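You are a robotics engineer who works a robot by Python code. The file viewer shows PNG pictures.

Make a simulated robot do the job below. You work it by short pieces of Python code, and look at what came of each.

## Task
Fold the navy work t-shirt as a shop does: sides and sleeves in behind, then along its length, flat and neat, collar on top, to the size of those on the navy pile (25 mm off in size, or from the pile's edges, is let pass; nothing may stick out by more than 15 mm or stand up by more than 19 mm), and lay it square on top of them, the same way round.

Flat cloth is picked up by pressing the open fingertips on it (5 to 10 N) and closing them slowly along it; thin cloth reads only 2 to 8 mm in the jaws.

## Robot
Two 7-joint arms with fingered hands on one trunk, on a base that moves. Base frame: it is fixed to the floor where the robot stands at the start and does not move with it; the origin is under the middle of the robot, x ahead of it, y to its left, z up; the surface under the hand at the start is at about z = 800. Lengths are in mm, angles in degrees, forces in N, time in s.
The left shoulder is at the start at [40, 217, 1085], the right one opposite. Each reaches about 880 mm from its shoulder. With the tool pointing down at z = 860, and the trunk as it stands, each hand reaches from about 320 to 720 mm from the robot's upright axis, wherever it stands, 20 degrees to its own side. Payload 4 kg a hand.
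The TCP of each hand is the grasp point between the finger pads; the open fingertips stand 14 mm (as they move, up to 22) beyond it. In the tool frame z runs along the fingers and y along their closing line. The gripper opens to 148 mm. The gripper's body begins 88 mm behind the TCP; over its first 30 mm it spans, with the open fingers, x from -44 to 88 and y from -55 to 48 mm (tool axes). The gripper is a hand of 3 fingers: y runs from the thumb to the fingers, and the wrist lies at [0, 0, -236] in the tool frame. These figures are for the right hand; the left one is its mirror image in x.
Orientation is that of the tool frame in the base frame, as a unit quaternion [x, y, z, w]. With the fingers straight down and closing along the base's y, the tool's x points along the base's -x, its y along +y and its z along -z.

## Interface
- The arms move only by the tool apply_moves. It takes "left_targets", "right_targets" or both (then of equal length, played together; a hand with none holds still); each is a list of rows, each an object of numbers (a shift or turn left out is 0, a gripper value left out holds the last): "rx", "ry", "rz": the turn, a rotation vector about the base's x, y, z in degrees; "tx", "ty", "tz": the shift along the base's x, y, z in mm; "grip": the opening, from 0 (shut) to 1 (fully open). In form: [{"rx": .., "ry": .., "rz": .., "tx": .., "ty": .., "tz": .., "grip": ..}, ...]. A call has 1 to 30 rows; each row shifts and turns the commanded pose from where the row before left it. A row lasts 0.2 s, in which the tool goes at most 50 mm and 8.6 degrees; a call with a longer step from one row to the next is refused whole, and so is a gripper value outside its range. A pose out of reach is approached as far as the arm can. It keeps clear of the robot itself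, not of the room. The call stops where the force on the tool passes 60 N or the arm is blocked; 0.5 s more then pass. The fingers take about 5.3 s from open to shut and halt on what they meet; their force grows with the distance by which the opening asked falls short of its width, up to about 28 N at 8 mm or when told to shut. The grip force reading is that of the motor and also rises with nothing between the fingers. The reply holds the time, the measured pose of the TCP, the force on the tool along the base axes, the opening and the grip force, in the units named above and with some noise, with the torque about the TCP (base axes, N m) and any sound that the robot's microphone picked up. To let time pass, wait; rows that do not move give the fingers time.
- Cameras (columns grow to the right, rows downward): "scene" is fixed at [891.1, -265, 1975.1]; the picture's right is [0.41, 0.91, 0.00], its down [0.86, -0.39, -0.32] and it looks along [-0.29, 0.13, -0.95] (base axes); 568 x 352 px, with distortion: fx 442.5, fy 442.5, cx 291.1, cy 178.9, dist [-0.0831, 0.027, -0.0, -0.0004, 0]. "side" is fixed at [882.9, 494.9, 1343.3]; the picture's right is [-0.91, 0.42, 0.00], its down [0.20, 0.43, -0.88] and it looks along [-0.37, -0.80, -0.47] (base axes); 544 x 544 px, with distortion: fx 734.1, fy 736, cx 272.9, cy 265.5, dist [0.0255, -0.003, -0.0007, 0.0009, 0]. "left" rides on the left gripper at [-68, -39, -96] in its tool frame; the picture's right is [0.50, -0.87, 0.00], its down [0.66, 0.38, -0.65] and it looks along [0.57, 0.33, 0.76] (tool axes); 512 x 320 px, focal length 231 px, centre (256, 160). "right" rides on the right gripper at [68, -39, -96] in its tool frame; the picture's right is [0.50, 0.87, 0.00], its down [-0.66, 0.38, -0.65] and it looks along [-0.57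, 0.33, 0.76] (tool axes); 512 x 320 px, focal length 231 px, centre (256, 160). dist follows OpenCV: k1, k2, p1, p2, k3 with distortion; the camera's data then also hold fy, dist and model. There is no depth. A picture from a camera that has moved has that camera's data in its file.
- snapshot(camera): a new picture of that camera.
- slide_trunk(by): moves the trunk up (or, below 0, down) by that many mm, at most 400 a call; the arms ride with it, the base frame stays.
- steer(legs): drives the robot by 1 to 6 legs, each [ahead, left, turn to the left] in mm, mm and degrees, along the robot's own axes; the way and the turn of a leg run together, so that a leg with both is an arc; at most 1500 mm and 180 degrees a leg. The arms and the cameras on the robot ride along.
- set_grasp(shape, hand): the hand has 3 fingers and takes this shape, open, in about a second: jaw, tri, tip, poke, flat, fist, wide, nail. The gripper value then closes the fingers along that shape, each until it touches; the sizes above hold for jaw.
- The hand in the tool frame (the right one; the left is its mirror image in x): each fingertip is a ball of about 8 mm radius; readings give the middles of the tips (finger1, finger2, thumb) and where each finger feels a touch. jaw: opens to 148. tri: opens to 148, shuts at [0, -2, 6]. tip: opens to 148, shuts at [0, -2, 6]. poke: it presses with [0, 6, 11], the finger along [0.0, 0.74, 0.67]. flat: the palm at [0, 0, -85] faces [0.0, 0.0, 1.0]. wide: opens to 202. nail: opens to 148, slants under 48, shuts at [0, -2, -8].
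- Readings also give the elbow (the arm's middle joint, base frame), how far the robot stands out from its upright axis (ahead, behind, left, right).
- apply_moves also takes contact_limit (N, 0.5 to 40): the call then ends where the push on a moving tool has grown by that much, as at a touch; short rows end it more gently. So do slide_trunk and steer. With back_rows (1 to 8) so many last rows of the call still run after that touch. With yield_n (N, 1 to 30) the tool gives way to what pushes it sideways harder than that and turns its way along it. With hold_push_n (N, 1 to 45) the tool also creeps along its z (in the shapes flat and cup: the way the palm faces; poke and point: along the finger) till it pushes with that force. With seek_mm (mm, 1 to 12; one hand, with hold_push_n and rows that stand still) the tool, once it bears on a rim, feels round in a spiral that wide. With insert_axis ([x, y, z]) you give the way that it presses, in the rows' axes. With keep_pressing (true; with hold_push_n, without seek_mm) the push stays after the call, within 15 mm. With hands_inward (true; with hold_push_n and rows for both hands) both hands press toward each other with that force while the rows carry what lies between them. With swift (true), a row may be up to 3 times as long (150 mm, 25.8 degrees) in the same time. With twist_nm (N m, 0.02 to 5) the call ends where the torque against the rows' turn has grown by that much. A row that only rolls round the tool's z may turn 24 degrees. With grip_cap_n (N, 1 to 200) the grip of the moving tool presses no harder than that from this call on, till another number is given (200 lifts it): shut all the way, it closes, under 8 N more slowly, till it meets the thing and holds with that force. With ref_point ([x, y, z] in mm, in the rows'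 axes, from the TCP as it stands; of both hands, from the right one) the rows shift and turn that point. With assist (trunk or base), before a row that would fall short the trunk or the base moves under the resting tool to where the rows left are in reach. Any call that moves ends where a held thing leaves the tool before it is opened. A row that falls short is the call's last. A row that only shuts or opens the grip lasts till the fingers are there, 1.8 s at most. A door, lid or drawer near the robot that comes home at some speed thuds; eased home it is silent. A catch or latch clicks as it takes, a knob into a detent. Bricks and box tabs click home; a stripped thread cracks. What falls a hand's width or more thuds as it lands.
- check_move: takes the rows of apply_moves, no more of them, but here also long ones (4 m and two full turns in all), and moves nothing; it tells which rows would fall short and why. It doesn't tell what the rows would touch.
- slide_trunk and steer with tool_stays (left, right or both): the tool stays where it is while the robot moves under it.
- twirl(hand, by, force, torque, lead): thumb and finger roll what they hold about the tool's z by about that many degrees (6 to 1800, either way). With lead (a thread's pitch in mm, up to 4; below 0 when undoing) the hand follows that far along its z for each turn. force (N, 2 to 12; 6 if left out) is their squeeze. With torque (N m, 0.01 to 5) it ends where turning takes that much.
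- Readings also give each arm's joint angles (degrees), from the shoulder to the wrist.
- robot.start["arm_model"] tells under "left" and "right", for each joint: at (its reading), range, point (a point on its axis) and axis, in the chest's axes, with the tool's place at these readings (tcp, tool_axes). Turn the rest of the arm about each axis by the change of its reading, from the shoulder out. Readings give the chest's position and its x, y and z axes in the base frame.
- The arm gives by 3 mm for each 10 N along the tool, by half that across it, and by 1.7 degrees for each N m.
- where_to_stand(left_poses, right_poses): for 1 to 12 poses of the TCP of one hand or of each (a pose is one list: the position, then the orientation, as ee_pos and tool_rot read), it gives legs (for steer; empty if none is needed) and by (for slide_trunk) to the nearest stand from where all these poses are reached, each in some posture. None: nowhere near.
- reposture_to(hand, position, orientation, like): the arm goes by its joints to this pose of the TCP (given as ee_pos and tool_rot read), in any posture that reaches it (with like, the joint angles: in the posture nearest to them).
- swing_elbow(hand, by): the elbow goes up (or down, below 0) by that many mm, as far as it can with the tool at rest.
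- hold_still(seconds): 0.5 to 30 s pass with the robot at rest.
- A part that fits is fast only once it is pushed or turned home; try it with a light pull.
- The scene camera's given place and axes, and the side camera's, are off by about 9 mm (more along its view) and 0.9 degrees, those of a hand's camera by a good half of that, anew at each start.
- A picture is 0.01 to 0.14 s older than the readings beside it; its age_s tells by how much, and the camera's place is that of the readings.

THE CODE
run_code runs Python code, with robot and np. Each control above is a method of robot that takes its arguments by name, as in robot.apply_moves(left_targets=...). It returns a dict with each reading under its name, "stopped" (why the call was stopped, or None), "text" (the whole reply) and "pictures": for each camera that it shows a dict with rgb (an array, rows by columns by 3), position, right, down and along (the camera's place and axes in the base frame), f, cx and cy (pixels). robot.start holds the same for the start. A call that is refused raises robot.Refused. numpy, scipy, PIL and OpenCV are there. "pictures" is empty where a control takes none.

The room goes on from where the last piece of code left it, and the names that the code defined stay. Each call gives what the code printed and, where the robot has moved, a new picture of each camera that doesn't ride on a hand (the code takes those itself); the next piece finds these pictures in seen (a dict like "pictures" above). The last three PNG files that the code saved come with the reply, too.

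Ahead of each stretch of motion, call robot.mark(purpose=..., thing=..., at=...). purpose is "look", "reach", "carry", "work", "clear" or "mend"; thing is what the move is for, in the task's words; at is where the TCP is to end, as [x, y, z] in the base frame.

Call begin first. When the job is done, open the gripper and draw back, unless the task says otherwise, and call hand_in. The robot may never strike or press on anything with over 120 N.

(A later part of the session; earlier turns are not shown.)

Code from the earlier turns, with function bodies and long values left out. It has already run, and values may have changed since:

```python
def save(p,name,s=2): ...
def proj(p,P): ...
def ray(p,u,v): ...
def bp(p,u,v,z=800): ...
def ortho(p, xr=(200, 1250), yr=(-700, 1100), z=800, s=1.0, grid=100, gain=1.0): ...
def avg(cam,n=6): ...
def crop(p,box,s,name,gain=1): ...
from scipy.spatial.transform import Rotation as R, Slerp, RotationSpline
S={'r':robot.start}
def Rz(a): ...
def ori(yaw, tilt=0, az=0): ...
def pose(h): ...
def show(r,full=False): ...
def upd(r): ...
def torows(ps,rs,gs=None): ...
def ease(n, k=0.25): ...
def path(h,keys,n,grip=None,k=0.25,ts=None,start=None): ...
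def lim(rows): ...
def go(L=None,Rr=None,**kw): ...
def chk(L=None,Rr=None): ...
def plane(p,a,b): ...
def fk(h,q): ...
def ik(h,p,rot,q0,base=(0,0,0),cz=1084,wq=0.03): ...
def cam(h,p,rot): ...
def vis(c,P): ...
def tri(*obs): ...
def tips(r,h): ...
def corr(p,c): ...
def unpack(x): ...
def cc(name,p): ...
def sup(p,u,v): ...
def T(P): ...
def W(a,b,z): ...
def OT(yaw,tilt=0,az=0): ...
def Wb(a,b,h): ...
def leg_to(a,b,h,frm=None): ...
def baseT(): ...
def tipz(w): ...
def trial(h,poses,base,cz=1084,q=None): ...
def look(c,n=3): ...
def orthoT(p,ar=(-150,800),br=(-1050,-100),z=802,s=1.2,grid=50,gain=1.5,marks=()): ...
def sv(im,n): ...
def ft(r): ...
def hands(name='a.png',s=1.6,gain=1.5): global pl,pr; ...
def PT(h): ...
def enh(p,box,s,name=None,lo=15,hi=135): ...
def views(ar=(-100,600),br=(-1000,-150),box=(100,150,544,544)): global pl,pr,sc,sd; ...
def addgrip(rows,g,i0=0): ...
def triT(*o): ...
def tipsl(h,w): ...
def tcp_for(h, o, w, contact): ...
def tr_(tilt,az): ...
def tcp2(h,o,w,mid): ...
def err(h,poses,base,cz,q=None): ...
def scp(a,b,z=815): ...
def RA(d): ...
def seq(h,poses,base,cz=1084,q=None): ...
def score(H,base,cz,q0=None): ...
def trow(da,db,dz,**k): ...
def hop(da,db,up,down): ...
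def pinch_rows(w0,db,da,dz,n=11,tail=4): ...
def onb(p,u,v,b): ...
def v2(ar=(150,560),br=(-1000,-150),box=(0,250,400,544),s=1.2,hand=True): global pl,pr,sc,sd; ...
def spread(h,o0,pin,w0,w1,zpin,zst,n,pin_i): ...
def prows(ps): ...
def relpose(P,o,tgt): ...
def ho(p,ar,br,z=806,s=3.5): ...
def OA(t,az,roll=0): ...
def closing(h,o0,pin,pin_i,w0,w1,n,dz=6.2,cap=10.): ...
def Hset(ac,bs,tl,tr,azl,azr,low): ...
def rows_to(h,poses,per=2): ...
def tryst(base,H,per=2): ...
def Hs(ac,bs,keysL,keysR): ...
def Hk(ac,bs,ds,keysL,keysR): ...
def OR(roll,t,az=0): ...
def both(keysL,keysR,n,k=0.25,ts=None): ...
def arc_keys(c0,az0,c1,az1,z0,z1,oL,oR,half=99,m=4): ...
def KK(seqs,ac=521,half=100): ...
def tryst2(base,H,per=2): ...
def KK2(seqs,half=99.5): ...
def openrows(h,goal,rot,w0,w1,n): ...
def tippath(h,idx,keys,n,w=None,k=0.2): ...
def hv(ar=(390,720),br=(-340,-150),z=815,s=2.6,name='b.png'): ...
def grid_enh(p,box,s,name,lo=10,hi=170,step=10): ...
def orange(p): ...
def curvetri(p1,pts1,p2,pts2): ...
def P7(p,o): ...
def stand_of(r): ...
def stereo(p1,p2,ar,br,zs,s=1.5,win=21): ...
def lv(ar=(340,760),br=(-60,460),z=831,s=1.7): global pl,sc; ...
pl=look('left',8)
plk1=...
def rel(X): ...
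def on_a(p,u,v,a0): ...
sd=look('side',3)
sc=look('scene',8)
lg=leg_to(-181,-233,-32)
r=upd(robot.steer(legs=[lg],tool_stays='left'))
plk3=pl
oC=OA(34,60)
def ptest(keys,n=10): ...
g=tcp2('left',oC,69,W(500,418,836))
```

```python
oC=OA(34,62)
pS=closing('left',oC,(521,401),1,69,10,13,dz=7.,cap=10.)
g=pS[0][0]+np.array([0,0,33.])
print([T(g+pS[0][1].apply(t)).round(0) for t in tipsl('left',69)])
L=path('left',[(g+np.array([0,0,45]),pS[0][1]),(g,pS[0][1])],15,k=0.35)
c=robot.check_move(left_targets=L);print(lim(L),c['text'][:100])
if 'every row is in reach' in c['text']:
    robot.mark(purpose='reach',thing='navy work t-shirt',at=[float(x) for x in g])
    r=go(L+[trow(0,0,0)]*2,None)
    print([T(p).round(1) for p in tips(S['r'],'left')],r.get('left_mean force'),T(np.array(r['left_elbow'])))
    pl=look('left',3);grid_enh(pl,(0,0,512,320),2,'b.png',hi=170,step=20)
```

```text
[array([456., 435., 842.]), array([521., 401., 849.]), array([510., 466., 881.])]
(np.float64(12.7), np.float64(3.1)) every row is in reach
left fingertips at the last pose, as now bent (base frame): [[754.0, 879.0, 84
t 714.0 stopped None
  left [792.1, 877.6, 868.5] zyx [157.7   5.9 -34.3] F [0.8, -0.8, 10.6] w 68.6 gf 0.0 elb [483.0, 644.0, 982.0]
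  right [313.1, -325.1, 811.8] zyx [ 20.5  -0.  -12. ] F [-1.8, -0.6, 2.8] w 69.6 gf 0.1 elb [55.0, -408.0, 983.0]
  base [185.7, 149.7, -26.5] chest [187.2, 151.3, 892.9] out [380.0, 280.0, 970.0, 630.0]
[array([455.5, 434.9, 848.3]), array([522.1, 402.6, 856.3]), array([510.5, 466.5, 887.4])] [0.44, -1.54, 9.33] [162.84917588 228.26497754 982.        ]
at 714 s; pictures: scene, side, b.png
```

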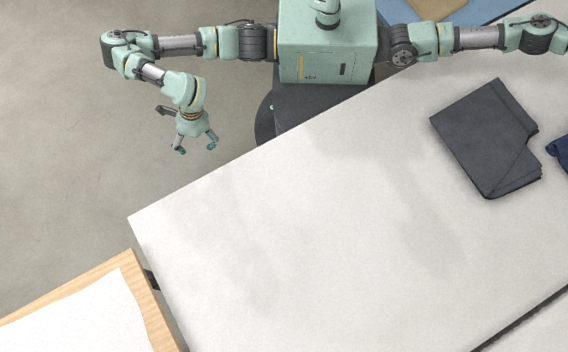

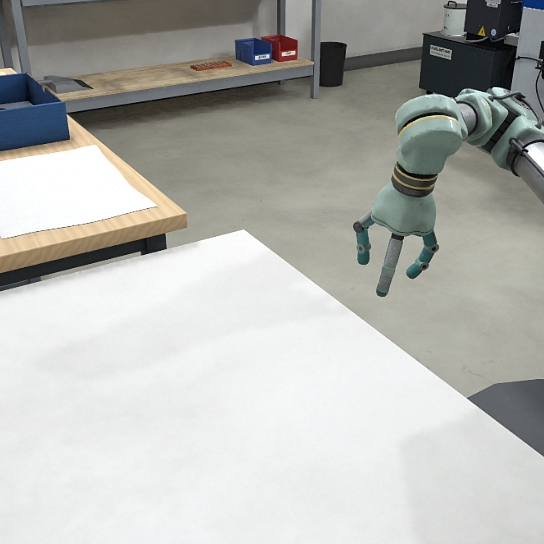

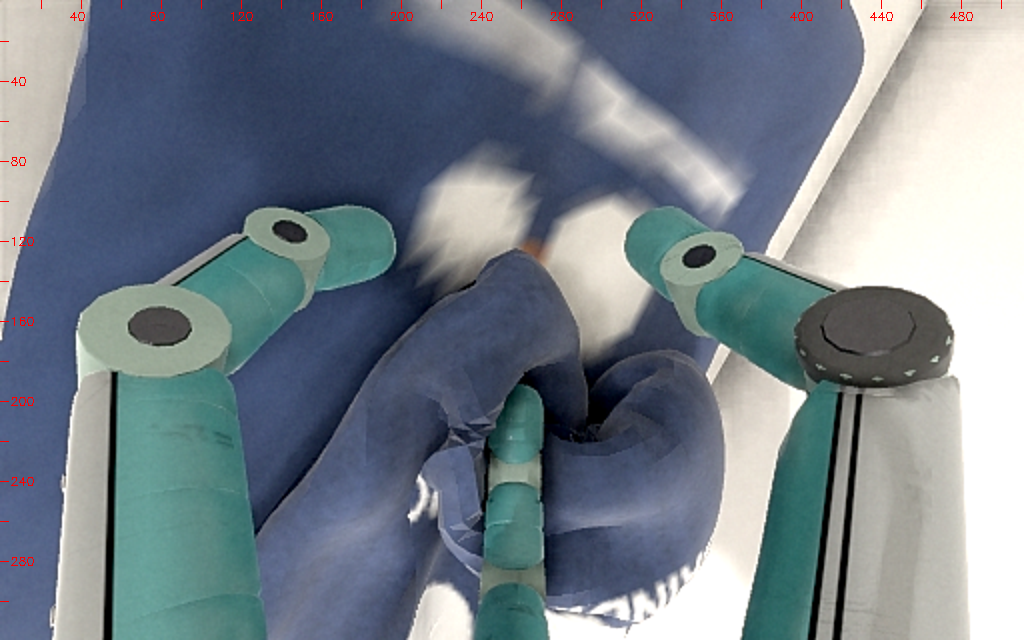

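```python
oC=OA(36,78)
pS=closing('left',oC,(526,419),1,69,10,13,dz=9.,cap=12.)
g=pS[0][0]+np.array([0,0,33.5])
print([T(g+pS[0][1].apply(t)).round(0) for t in tipsl('left',69)])
p0,o0=pose('left')
L=path('left',[((p0+g)/2+np.array([0,0,16]),Slerp([0,1],R.concatenate([o0,pS[0][1]]))(0.55)),(g+np.array([0,0,6]),pS[0][1])],8,k=0.35)
c=robot.check_move(left_targets=L);print(lim(L),c['text'][:100])
if 'every row is in reach' in c['text']:
    robot.mark(purpose='reach',thing='navy work t-shirt',at=[float(x) for x in g])
    r=go(L+[trow(0,0,0)]*2,None)
    print([T(p).round(1) for p in tips(S['r'],'left')],r.get('left_mean force'),T(np.array(r['left_elbow'])))
    pl=look('left',3);grid_enh(pl,(0,0,512,320),2,'b.png',hi=170,step=20)
```

```text
[array([455., 434., 840.]), array([526., 419., 850.]), array([497., 478., 882.])]
(np.float64(5.0), np.float64(2.7)) every row is in reach
left fingertips at the last pose, as now bent (base frame): [[753.0, 878.0, 84
t 716.5 stopped None
  left [789.2, 885.0, 867.8] zyx [173.2   6.8 -35.9] F [1.0, -4.4, 10.1] w 69.3 gf 0.0 elb [508.0, 625.0, 996.0]
  right [313.1, -325.4, 811.7] zyx [ 20.5  -0.  -12. ] F [-1.8, 0.5, 3.6] w 69.6 gf 0.1 elb [55.0, -408.0, 983.0]
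  base [185.7, 149.7, -26.5] chest [187.4, 150.9, 892.9] out [380.0, 280.0, 970.0, 630.0]
[array([454.9, 433.3, 846.1]), array([528. , 416.1, 855.4]), array([497.5, 477. , 887.8])] [0.45, -4.35, 8.92] [185.88598855 206.92709428 996.        ]
at 717 s; pictures: scene, side, b.png
```

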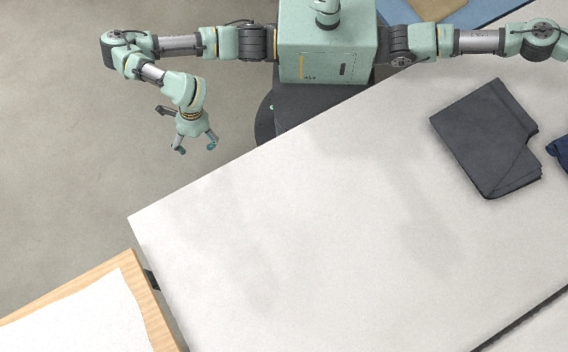

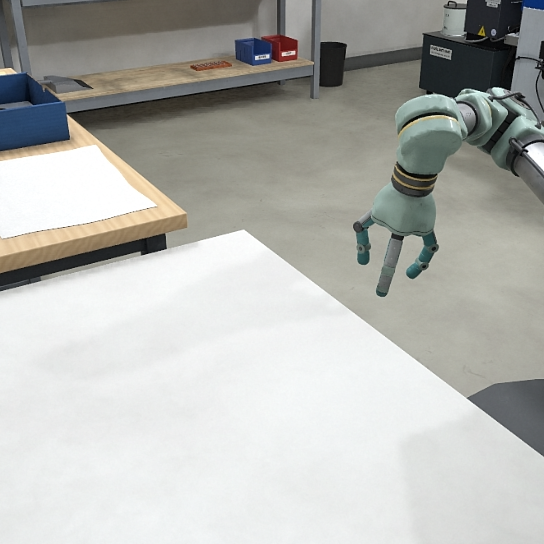

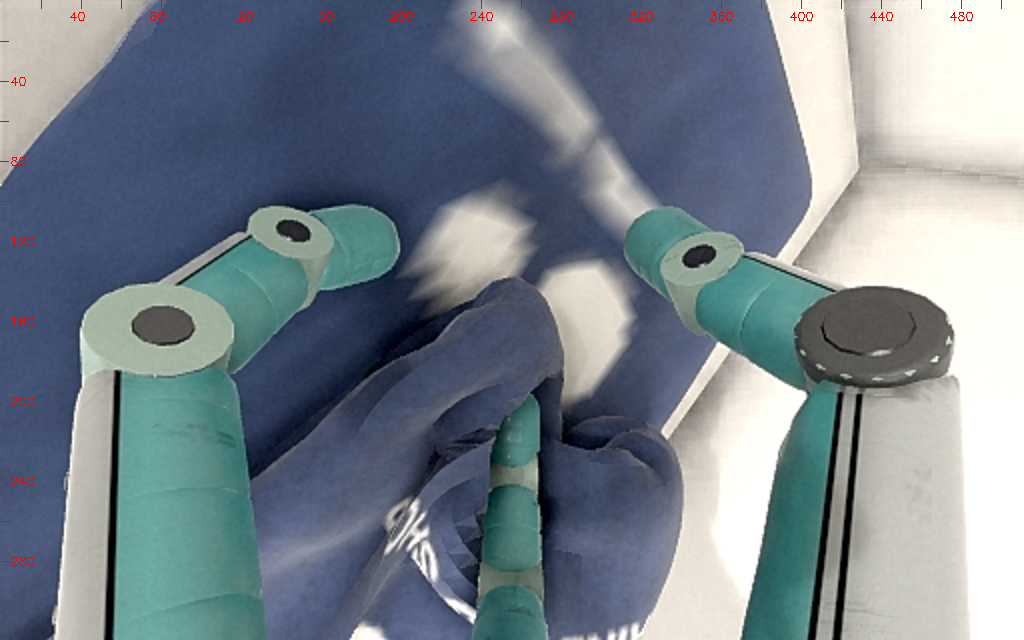

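```python
print([l for l in S['r']['text'].split('\n') if l.startswith('left')])
print(tipsl('left',69.3).round(1))
enh(look('left',6),(120,80,360,300),4.4,'a.png',lo=15,hi=140)
```

```text
['left_ee_pos: [789.2, 885.0, 867.8]', 'left_tool_rot: [0.949, -0.038, 0.075, -0.304]', 'left_contact_force: [1.0, -4.4, 10.1]', 'left_mean force: [0.45, -4.35, 8.92]', 'left_wrist_torque: [-0.06, 0.08, 0.09]', 'left_gripper_width: 69.3', 'left_finger_force: 0.0', 'left_shape: jaw', 'left_fingertips: [[-36.5, 20.5, 6.7], [39.1, 21.3, 5.8], [0.5, -43.5, 6.7]]', 'left_touch: [[-33.5, 23.3, 14.5], -, -]', 'left_joint angles: [-4.4, 106.4, 3.1, 39.7, -135.2, 94.3, 35.4]', 'left_elbow: [508.0, 625.0, 996.0]', "left joints allow a turn about the tool's z of: [210.0, -140.0]"]
[[-36.9  21.3   6. ]
 [ 36.9  21.3   6. ]
 [  0.  -42.6   6. ]]
at 717 s; pictures: a.png
```

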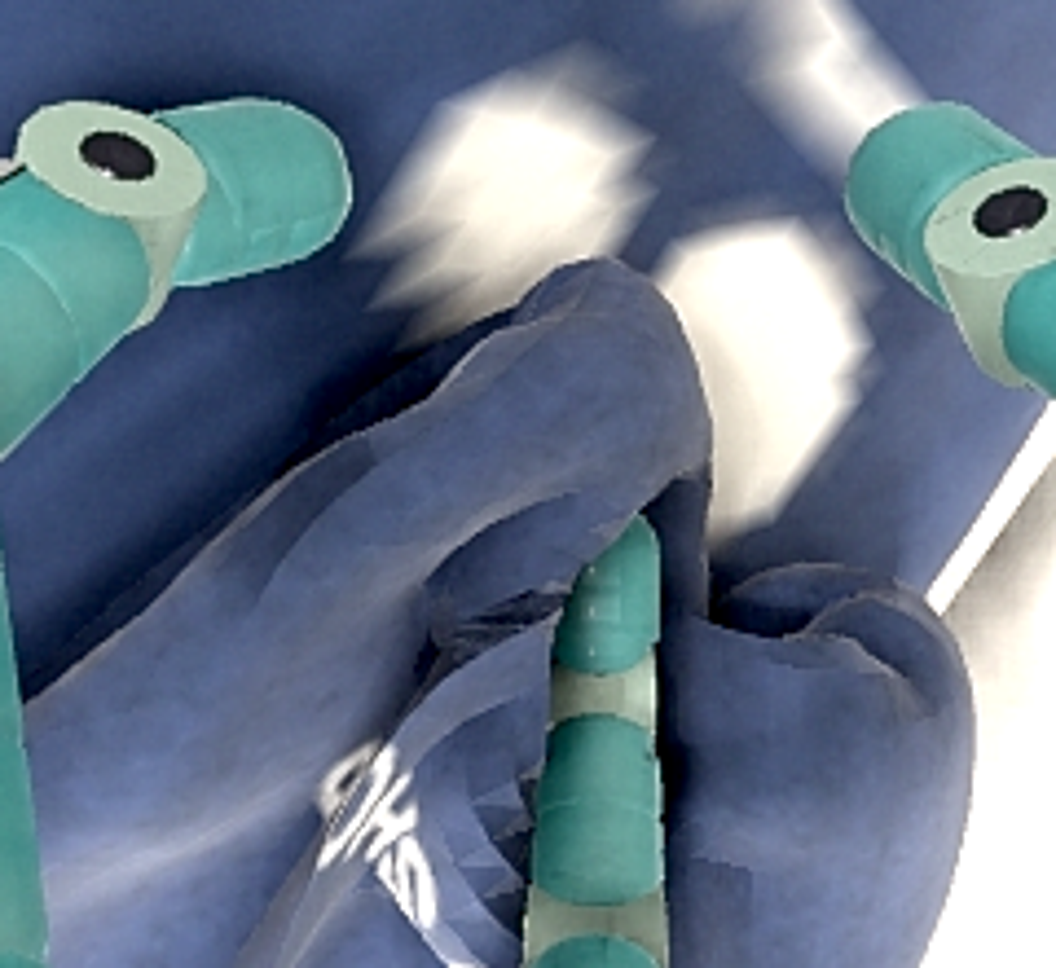

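```python
L=prows(pS)+[trow(0,0,0,grip=0) for _ in range(4)]
robot.mark(purpose='reach',thing='navy work t-shirt',at=[float(x) for x in pS[-1][0]+np.array([0,0,39])])
r=go([trow(0,0,0)]+L,None,hold_push_n=8,insert_axis=[0,0,-1])
print([T(p).round(1) for p in tips(S['r'],'left')],PT('left'),r['left_touch'])
pl=look('left',3);grid_enh(pl,(0,0,512,320),2,'b.png',hi=170,step=20)
```

```text
t 721.1 stopped None
  left [812.4, 873.4, 855.3] zyx [173.6  11.5 -36.2] F [-1.7, -0.8, 7.4] w 22.1 gf 28.3 elb [508.0, 628.0, 986.0]
  right [313.2, -324.9, 812.0] zyx [ 20.5   0.1 -12. ] F [-2.0, -0.1, 2.7] w 69.6 gf 0.0 elb [55.0, -408.0, 983.0]
  base [185.6, 149.7, -26.5] chest [187.3, 151.6, 892.9] out [380.0, 280.0, 950.0, 630.0]
Traceback (most recent call last):
  File "code241", line 4, in <module>
    print([T(p).round(1) for p in tips(S['r'],'left')],PT('left'),r['left_touch'])
                                                                  ~^^^^^^^^^^^^^^
KeyError: 'left_touch'
at 721 s; pictures: scene, side
```

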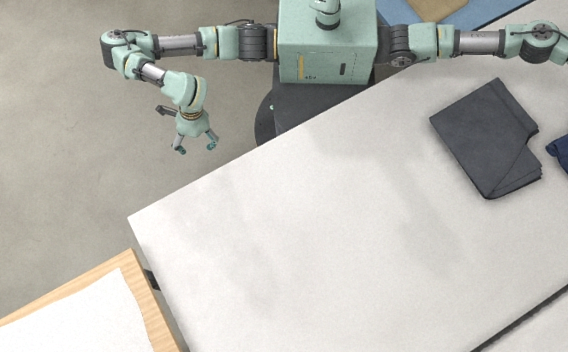

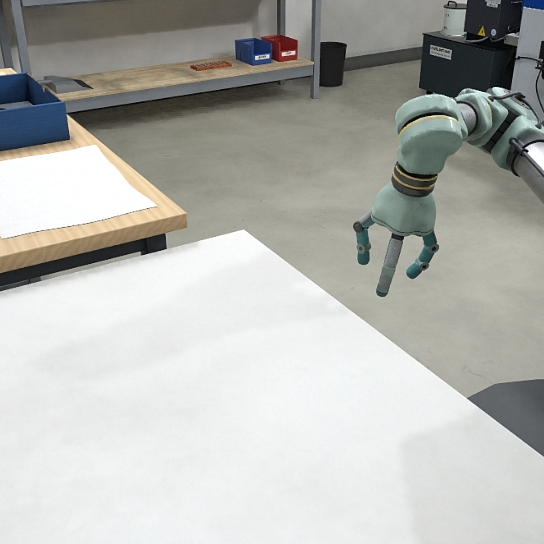

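```python
print([T(p).round(1) for p in tips(S['r'],'left')],PT('left'))
pl=look('left',4);grid_enh(pl,(0,0,512,320),2,'b.png',hi=170,step=20)
```

```text
[array([505.4, 425.7, 851.8]), array([520.8, 423.1, 855.1]), array([514.9, 437.2, 861.4])] [512.96878777 424.59372574 855.3       ]
at 721 s; pictures: b.png
```

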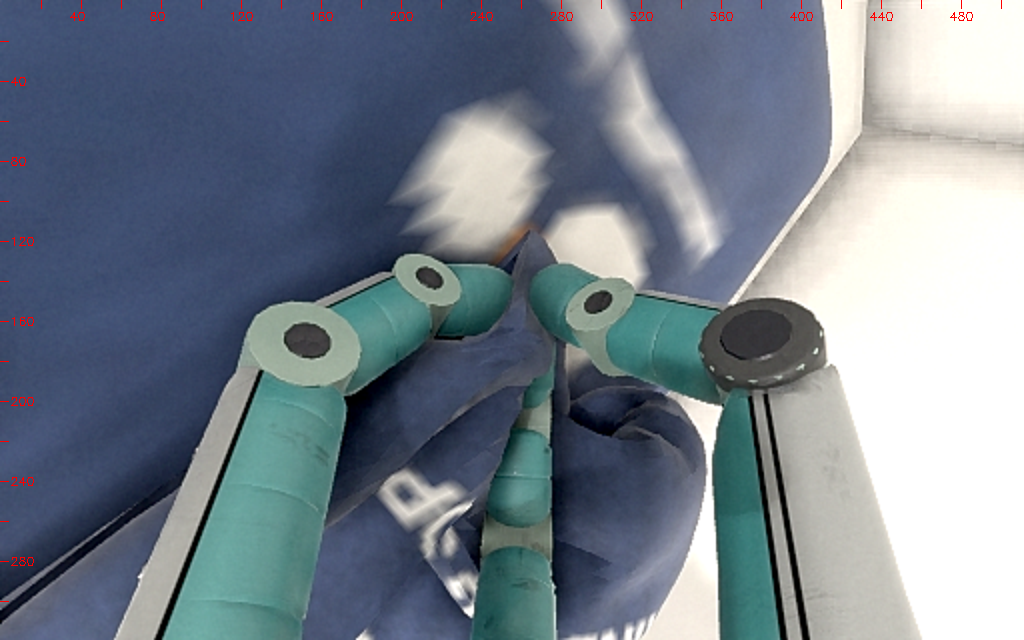

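```python
K=[(W(503,428,885),RA(0)*OA(35,82)),(W(455,438,898),OA(33,93)),(W(408,446,885),OA(31,102)),(W(411,447,866),OA(31,102))]
L=path('left',K,20,k=0.25)
c=robot.check_move(left_targets=L);print(lim(L),c['text'][:200])
if 'every row is in reach' in c['text']:
    robot.mark(purpose='mend',thing='navy work t-shirt',at=[float(x) for x in K[-1][0]])
    r=go(L,None);print(PT('left'),r['left_joint angles'],T(np.array(r['left_elbow'])));lv(br=(100,620),z=850);print(T(np.array(pl['position'])))
```

```text
(np.float64(14.5), np.float64(2.3)) left hand would fall short: row 6, 7 (row 6: the arm is stretched; short by 3.0 mm and 1.0 degrees; another posture of the arm reaches the last pose; with assist the robot looks for a place from which
at 721 s; pictures: scene, side
```

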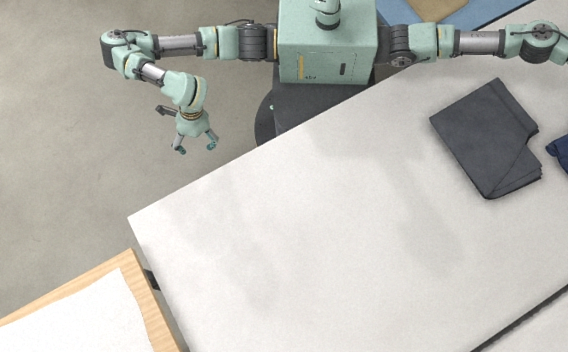

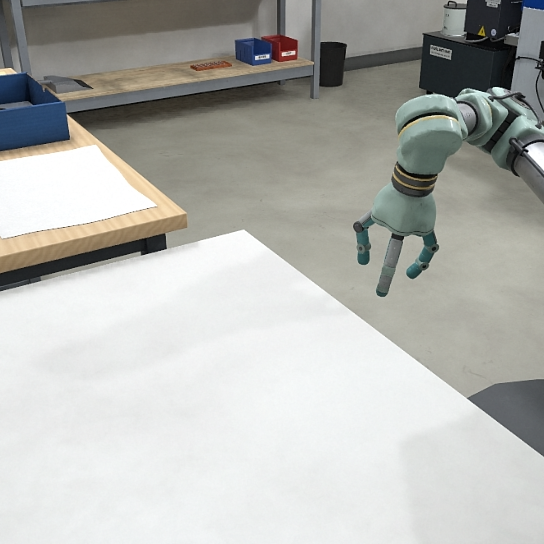

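```python
p0,o0=pose('left')
K=[(W(502,428,885),Rz(2)*o0),(W(455,438,898),Rz(13)*o0),(W(408,446,885),Rz(24)*o0),(W(411,447,866),Rz(24)*o0)]
L=path('left',K,20,k=0.25)
c=robot.check_move(left_targets=L);print(lim(L),c['text'][:200])
if 'every row is in reach' in c['text']:
    robot.mark(purpose='mend',thing='navy work t-shirt',at=[float(x) for x in K[-1][0]])
    r=go(L,None);print(PT('left'),r['left_joint angles'],T(np.array(r['left_elbow'])));lv(br=(100,620),z=850);print(T(np.array(pl['position'])))
```

```text
(np.float64(11.4), np.float64(2.0)) every row is in reach
left fingertips at the last pose, as now bent (base frame): [[702.0, 883.0, 858.0], [717.0, 889.0, 862.0], [704.0, 897.0, 868.0]]
t 725.5 stopped None
  left [709.1, 885.9, 862.1] zyx [-162.6   11.5  -35.8] F [0.3, -1.6, 1.1] w 21.1 gf 28.5 elb [452.0, 648.0, 1014.0]
  right [313.7, -324.3, 812.3] zyx [ 20.5   0.1 -12.1] F [-1.9, -0.3, 2.7] w 69.6 gf 0.1 elb [55.0, -408.0, 984.0]
  base [185.6, 149.7, -26.5] chest [187.9, 152.2, 893.5] out [380.0, 280.0, 910.0, 630.0]
[411.37082968 447.06581757 862.1       ] [23.0, 111.3, -30.1, 58.0, -140.1, 105.4, 62.7] [ 132.3841125   235.25639465 1014.        ]
[328.90347552 407.82670755 945.67527014]
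at 726 s; pictures: scene, side, b.png, a.png, c.png
```

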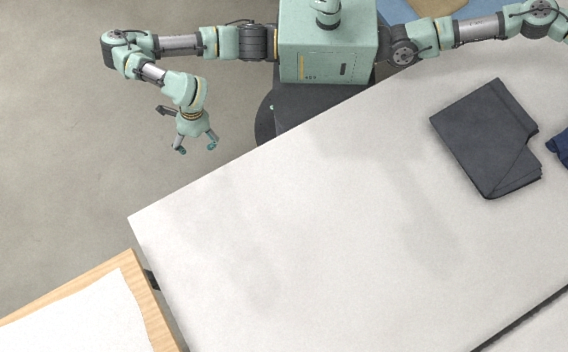

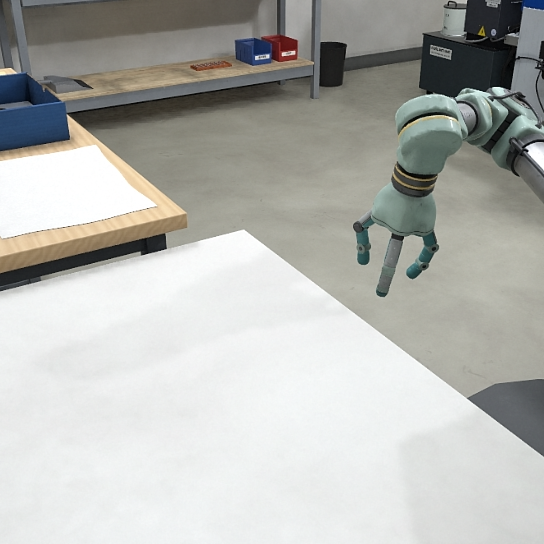

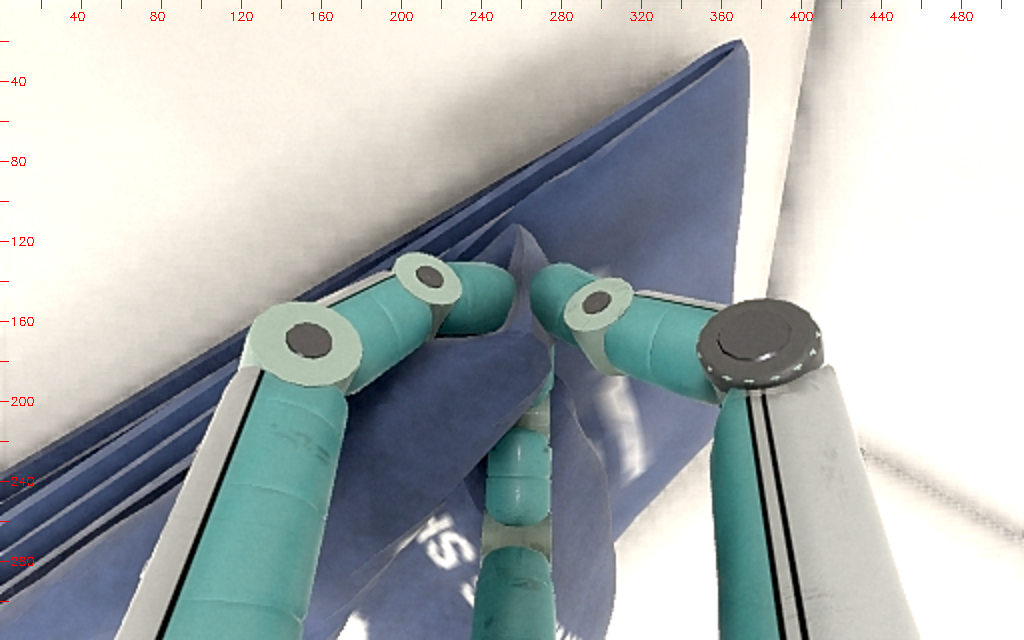

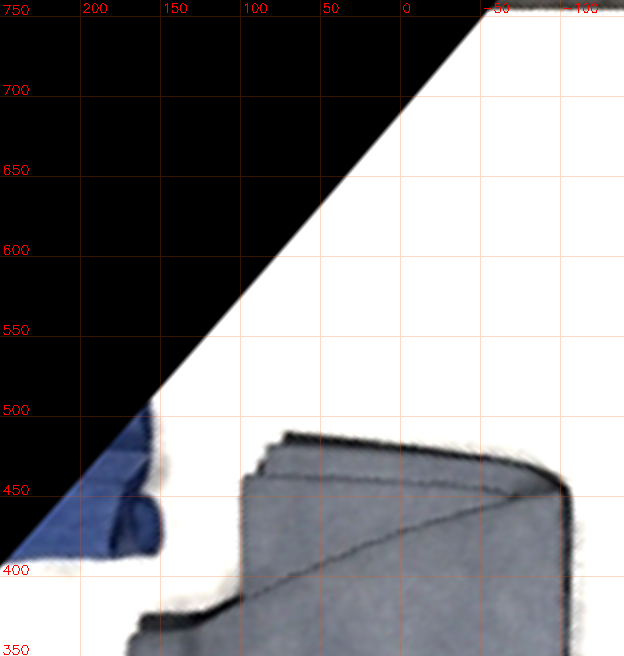

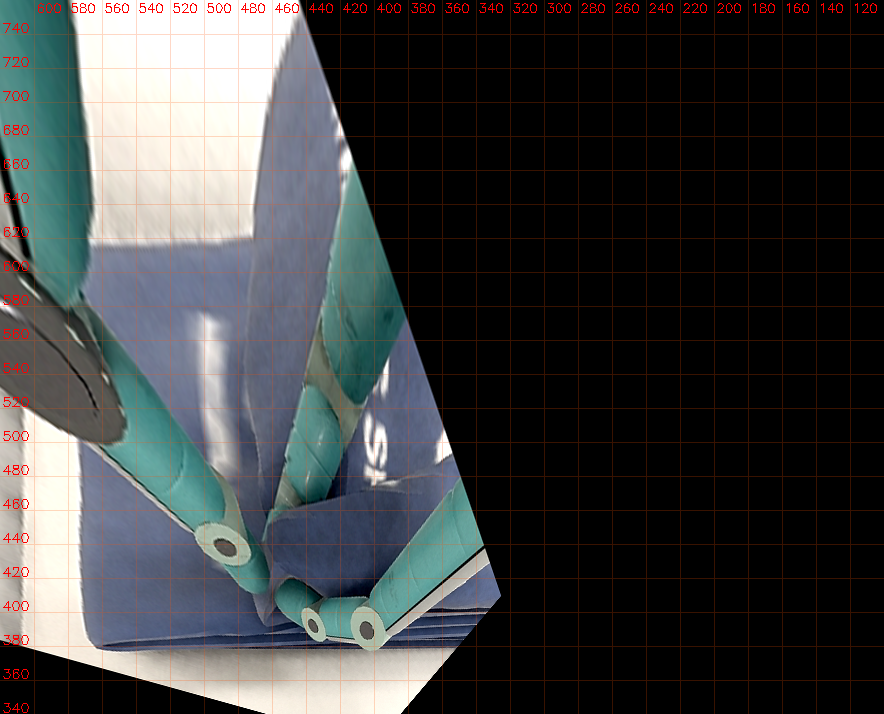

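```python
p0,o0=pose('left')
L0=[trow(-2,0,1.5,grip=w/148) for w in (26,32,38,44)]
st=(p0+W(-8,0,6)-W(0,0,0),o0)
K=[(W(404,449,915),Rz(-8)*o0),(W(490,455,955),OA(52,40))]
L1=path('left',K,16,k=0.25,start=st)
for i,r_ in enumerate(L1): r_['grip']=min(44+5.*max(0,i-3),90)/148
L=L0+L1
c=robot.check_move(left_targets=L);print(lim(L),c['text'][:160])
if 'every row is in reach' in c['text']:
    robot.mark(purpose='reach',thing='navy work t-shirt',at=[float(x) for x in W(600,440,860)])
    r=go(L,None);print(PT('left'),r['left_joint angles']);lv(br=(100,620),z=855);plk4=pl;print(T(np.array(pl['position'])))
```

```text
(np.float64(19.0), np.float64(4.9)) every row is in reach
left fingertips at the last pose, as now bent (base frame): [[782.0, 907.0, 952.0], [794.0, 897.0, 953.0], [794.0, 908.0, 964.0]]
t 730.0 stopped None
  left [786.6, 901.4, 954.0] zyx [ 1.358e+02  1.000e-01 -5.170e+01] F [-0.6, -1.0, 0.8] w 89.1 gf 0.1 elb [414.0, 664.0, 1005.0]
  right [313.8, -324.1, 812.4] zyx [ 20.5   0.1 -12.1] F [-1.8, -0.1, 2.6] w 69.6 gf 0.0 elb [55.0, -408.0, 984.0]
  base [185.6, 149.7, -26.5] chest [187.9, 152.4, 893.0] out [380.0, 280.0, 990.0, 630.0]
[490.00972023 454.96676012 954.        ] [41.1, 112.5, -30.6, 58.5, -127.6, 74.7, 9.7]
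[ 407.44668266  477.46826635 1043.78980744]
at 730 s; pictures: scene, side, b.png, a.png, c.png
```

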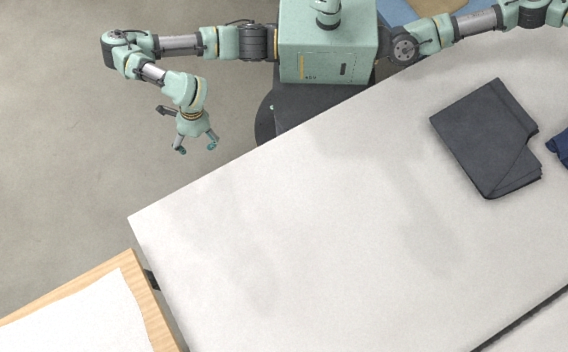

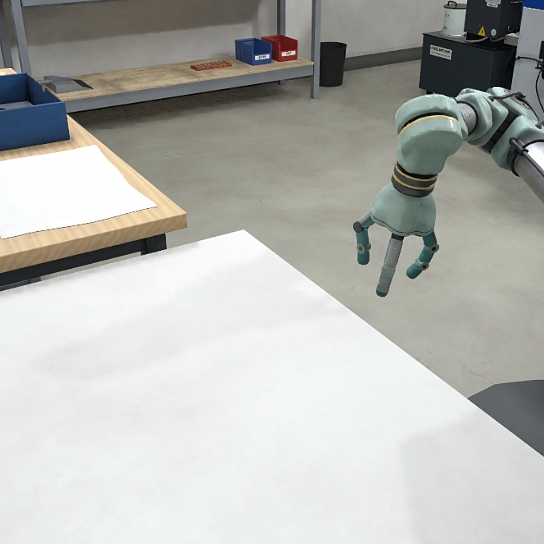

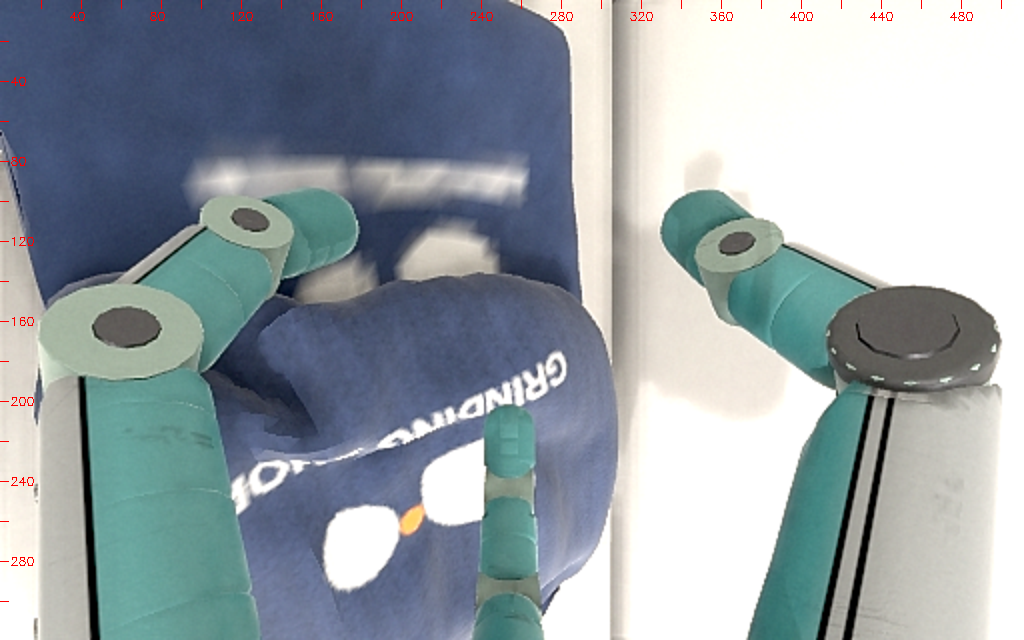

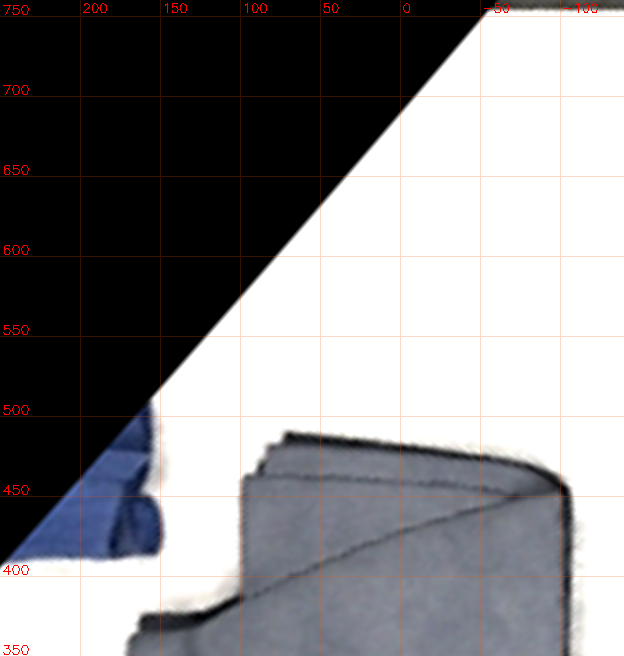

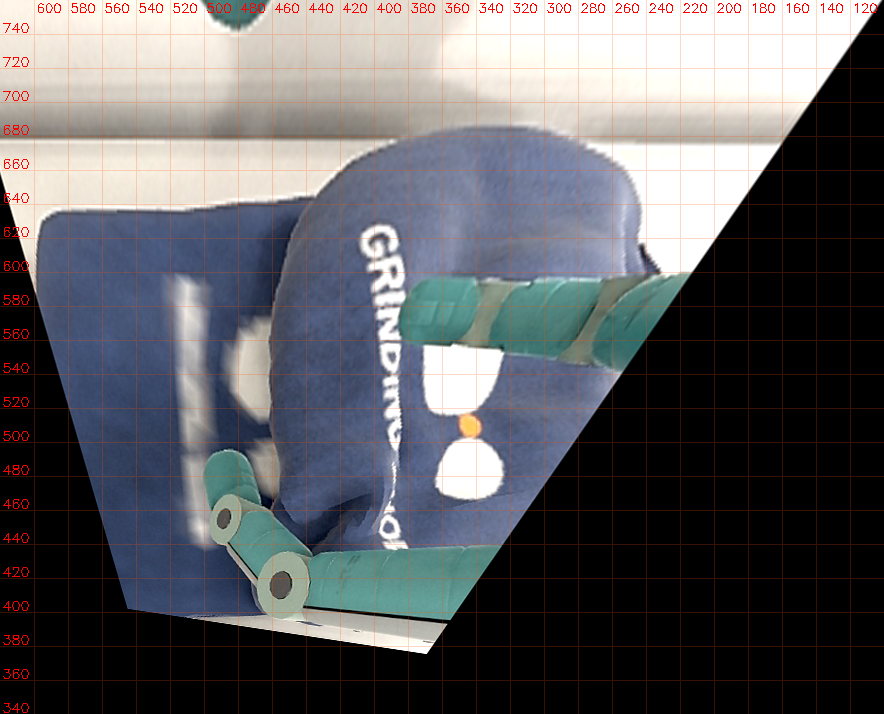

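```python
oD=OA(44,84)
g=tcp2('left',oD,120,W(553,335,850))
print([T(g+oD.apply(t)).round(0) for t in tipsl('left',120)])
L=path('left',[(g+np.array([0,0,40]),oD),(g+np.array([0,0,2]),oD)],16,k=0.3,grip=120/148)
c=robot.check_move(left_targets=L+[trow(0,0,-6),trow(0,-40,0)]);print(lim(L),c['text'][:200])
if 'every row is in reach' in c['text']:
    robot.mark(purpose='mend',thing='navy work t-shirt',at=[float(x) for x in g])
    r=go(L+[trow(0,0,0)]*2,None);print([T(p).round(1) for p in tips(S['r'],'left')],r.get('left_mean force'),r.get('left_touch'));lv(br=(100,620),z=855);plk5=pl;print(T(np.array(pl['position'])))
```

```text
[array([494., 341., 858.]), array([612., 329., 858.]), array([561., 408., 929.])]
(np.float64(16.3), np.float64(4.1)) every row is in reach
left fingertips at the last pose, as now bent (base frame): [[820.0, 754.0, 860.0], [910.0, 753.0, 860.0], [866.0, 810.0, 915.0]]
t 734.2 stopped None
  left [860.6, 807.7, 889.6] zyx [177.2   0.2 -44.8] F [0.5, -2.6, 2.0] w 118.1 gf 0.1 elb [594.0, 535.0, 1018.0]
  right [313.7, -324.4, 812.2] zyx [ 20.5   0.1 -12.1] F [-1.5, 0.2, 3.1] w 69.6 gf 0.2 elb [54.0, -408.0, 983.0]
  base [185.6, 149.7, -26.5] chest [188.6, 151.7, 893.1] out [440.0, 280.0, 950.0, 630.0]
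[array([492.9, 343.3, 862.7]), array([610.8, 327.2, 861.9]), array([561.8, 407.4, 933.5])] [0.78, -2.55, 2.06] None
[479.26148362 328.13509733 984.3432649 ]
at 734 s; pictures: scene, side, b.png, a.png, c.png
```

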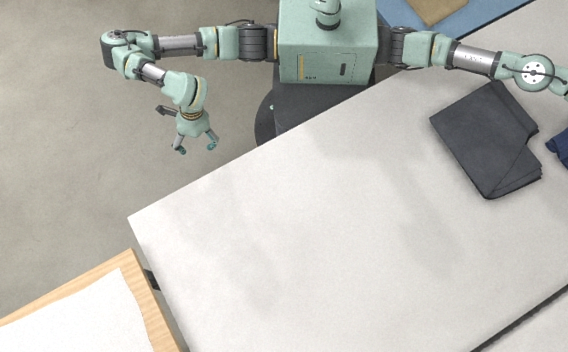

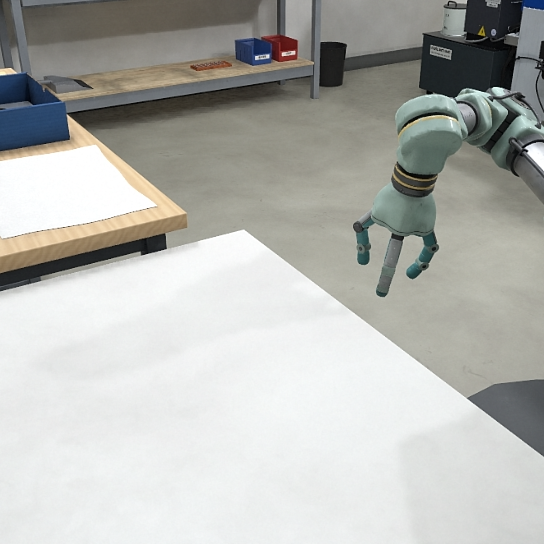

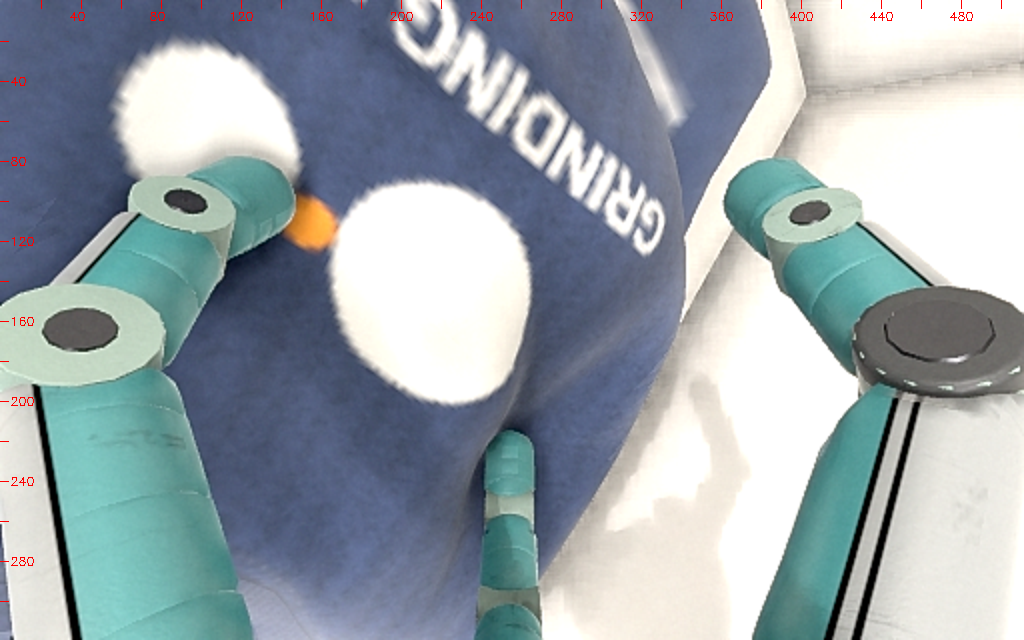

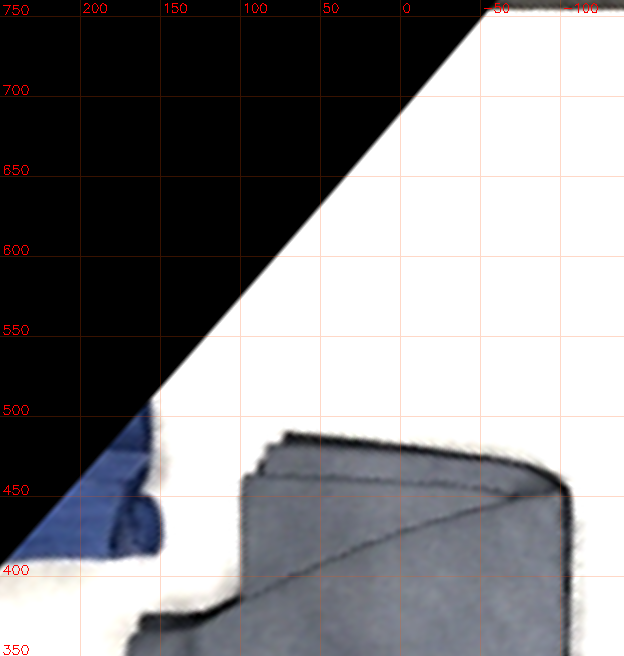

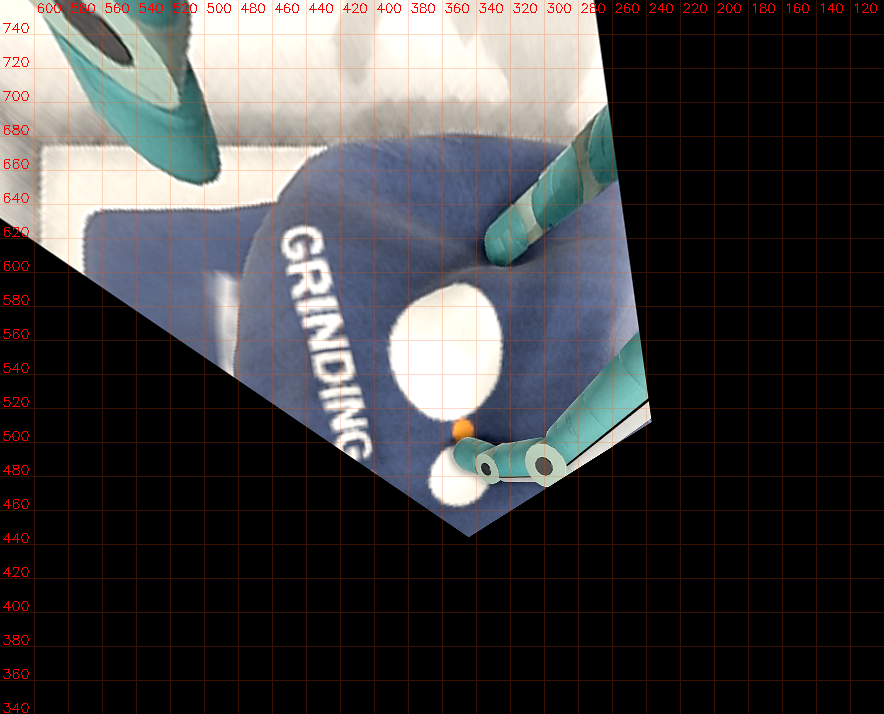

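```python
print('G',triT((plk4,279,183),(plk5,323,113)),'dot',triT((plk4,205.5,259),(plk5,155,110)))
L=[trow(0,0,-3),trow(0,0,-2),trow(0,0,0),trow(0,0,0)]+[trow(0,-d,0) for d in (3,5,6,6,6,4)]+[trow(0,0,0)]
robot.mark(purpose='work',thing='navy work t-shirt',at=[float(x) for x in pose('left')[0]+W(0,-30,-6)-W(0,0,0)])
r=go(L,None,hold_push_n=8,insert_axis=[0,0,-1]);print([T(p).round(1) for p in tips(S['r'],'left')],r.get('left_touch'));lv(br=(100,620),z=855);plk6=pl
```

```text
G (array([581.2, 412.8, 888.1]), [0.9, 0.9]) dot (array([506.1, 348.2, 859.3]), [0.7, 0.7])
t 737.0 stopped None
  left [862.7, 778.6, 884.2] zyx [ 1.771e+02 -1.000e-01 -4.520e+01] F [0.3, 2.4, 7.7] w 120.1 gf 0.0 elb [583.0, 540.0, 1034.0]
  right [313.4, -324.5, 812.2] zyx [ 20.5   0.1 -12.1] F [-1.8, 0.2, 2.9] w 69.6 gf 0.1 elb [54.0, -408.1, 984.0]
  base [185.7, 149.7, -26.5] chest [187.9, 151.7, 893.2] out [460.0, 280.0, 920.0, 630.0]
[array([492.7, 315. , 856.7]), array([609.3, 297.7, 855.6]), array([561.4, 377.9, 928.4])] None
at 738 s; pictures: scene, side, b.png, a.png, c.png
```

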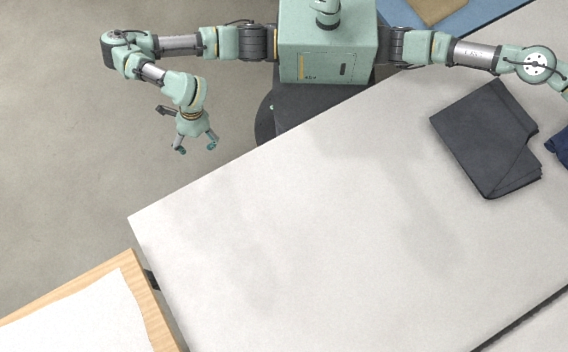

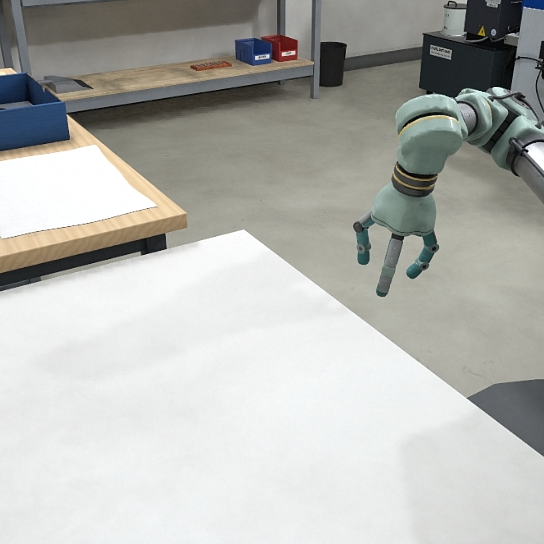

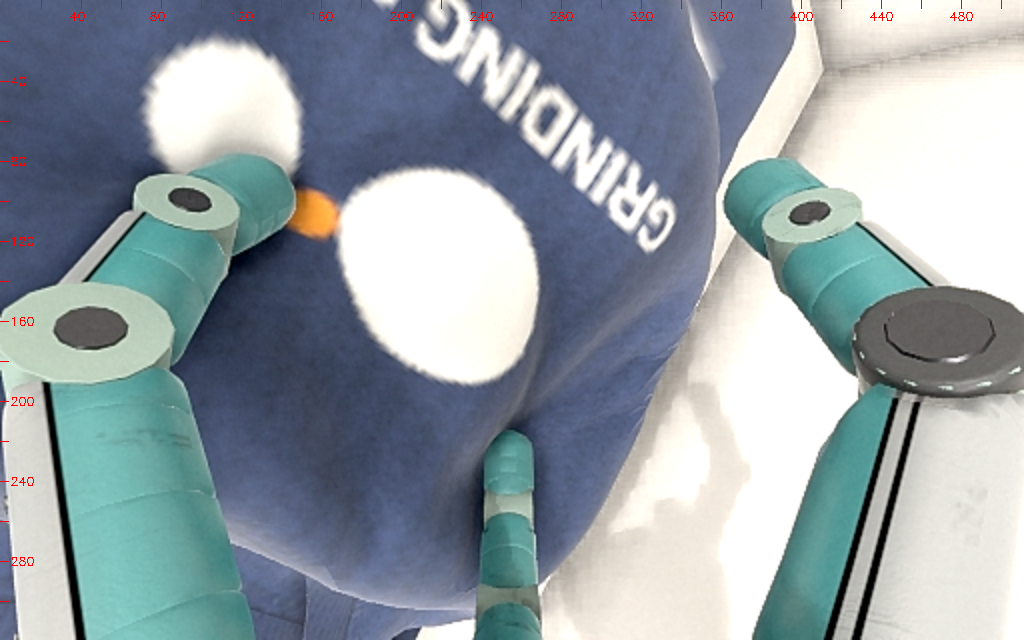

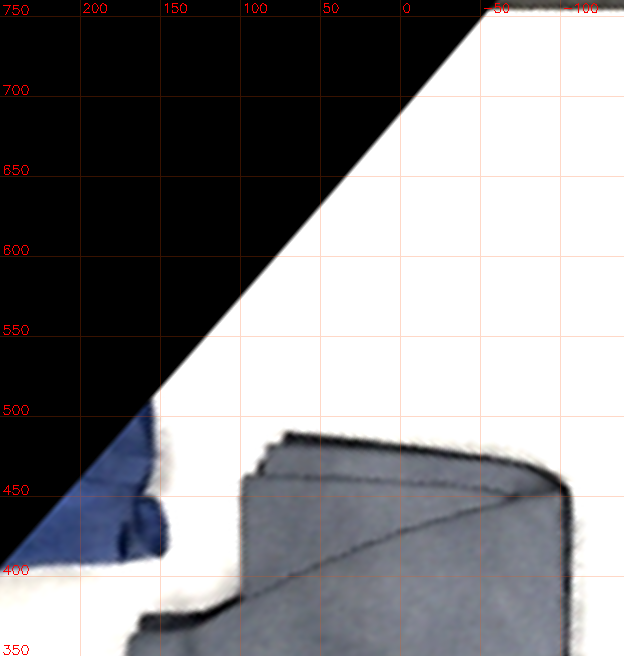

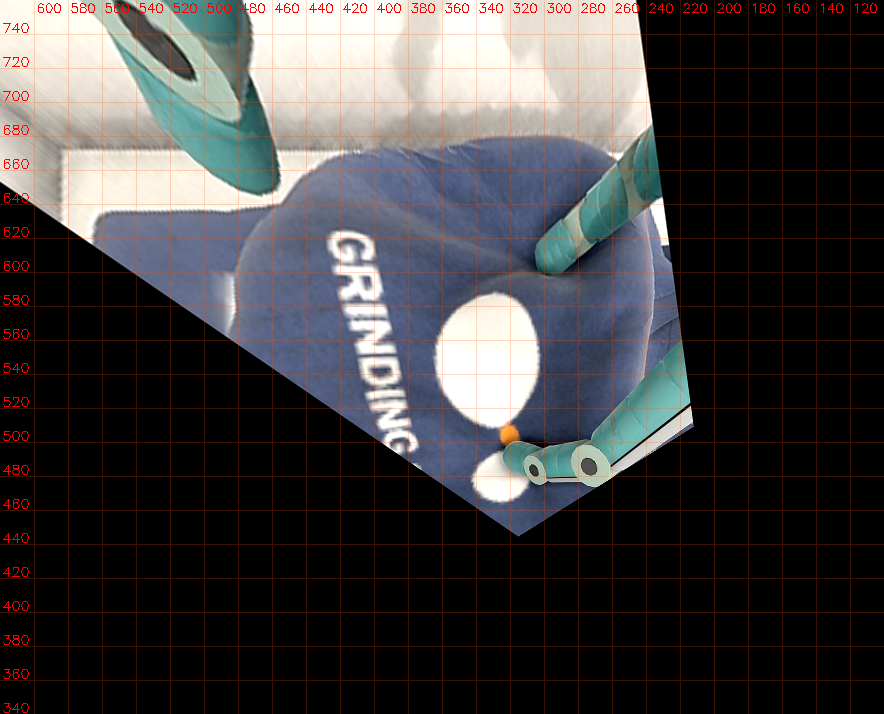

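```python
p0,o0=pose('left')
oV=OT(80,58,42)
for P in [(560,470,960),(550,460,960),(540,450,960)]:
    K=[(p0+np.array([0,0,45])+W(-8,0,0)-W(0,0,0),OA(48,76)),(W(*P),oV)]
    L=path('left',K,20,k=0.25)
    for i,r_ in enumerate(L): r_['grip']=max(120-5*max(0,i-5),85)/148
    c=robot.check_move(left_targets=L);print(P,lim(L),c['text'][:160])
    if 'every row is in reach' in c['text']: break
if 'every row is in reach' in c['text']:
    robot.mark(purpose='look',thing='navy work t-shirt',at=[float(x) for x in K[-1][0]])
    r=go(L,None);print(PT('left'),r['left_joint angles']);lv(br=(100,620),z=855);plk7=pl;print(T(np.array(pl['position'])))
```

```text
(560, 470, 960) (np.float64(18.1), np.float64(5.3)) every row is in reach
left fingertips at the last pose, as now bent (base frame): [[821.0, 978.0, 975.0], [840.0, 892.0, 896.0], [913.0, 906.0, 989.0]]
t 743.0 stopped None
  left [855.6, 922.3, 956.2] zyx [103.5 -41.7 -43.9] F [-0.3, -3.6, -0.1] w 85.1 gf 0.0 elb [494.0, 626.0, 1015.0]
  right [313.9, -324.1, 812.3] zyx [ 20.5   0.1 -12.1] F [-1.6, -0.1, 2.7] w 69.6 gf 0.2 elb [55.0, -408.0, 983.0]
  base [185.6, 149.7, -26.5] chest [188.3, 152.3, 893.0] out [380.0, 280.0, 1030.0, 630.0]
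[560.7131609  469.06759262 956.2       ] [2.4, 109.9, -7.8, 36.5, -112.7, 57.8, -39.9]
[ 526.62413117  453.1946079  1074.22250654]
at 743 s; pictures: scene, side, b.png, a.png, c.png
```

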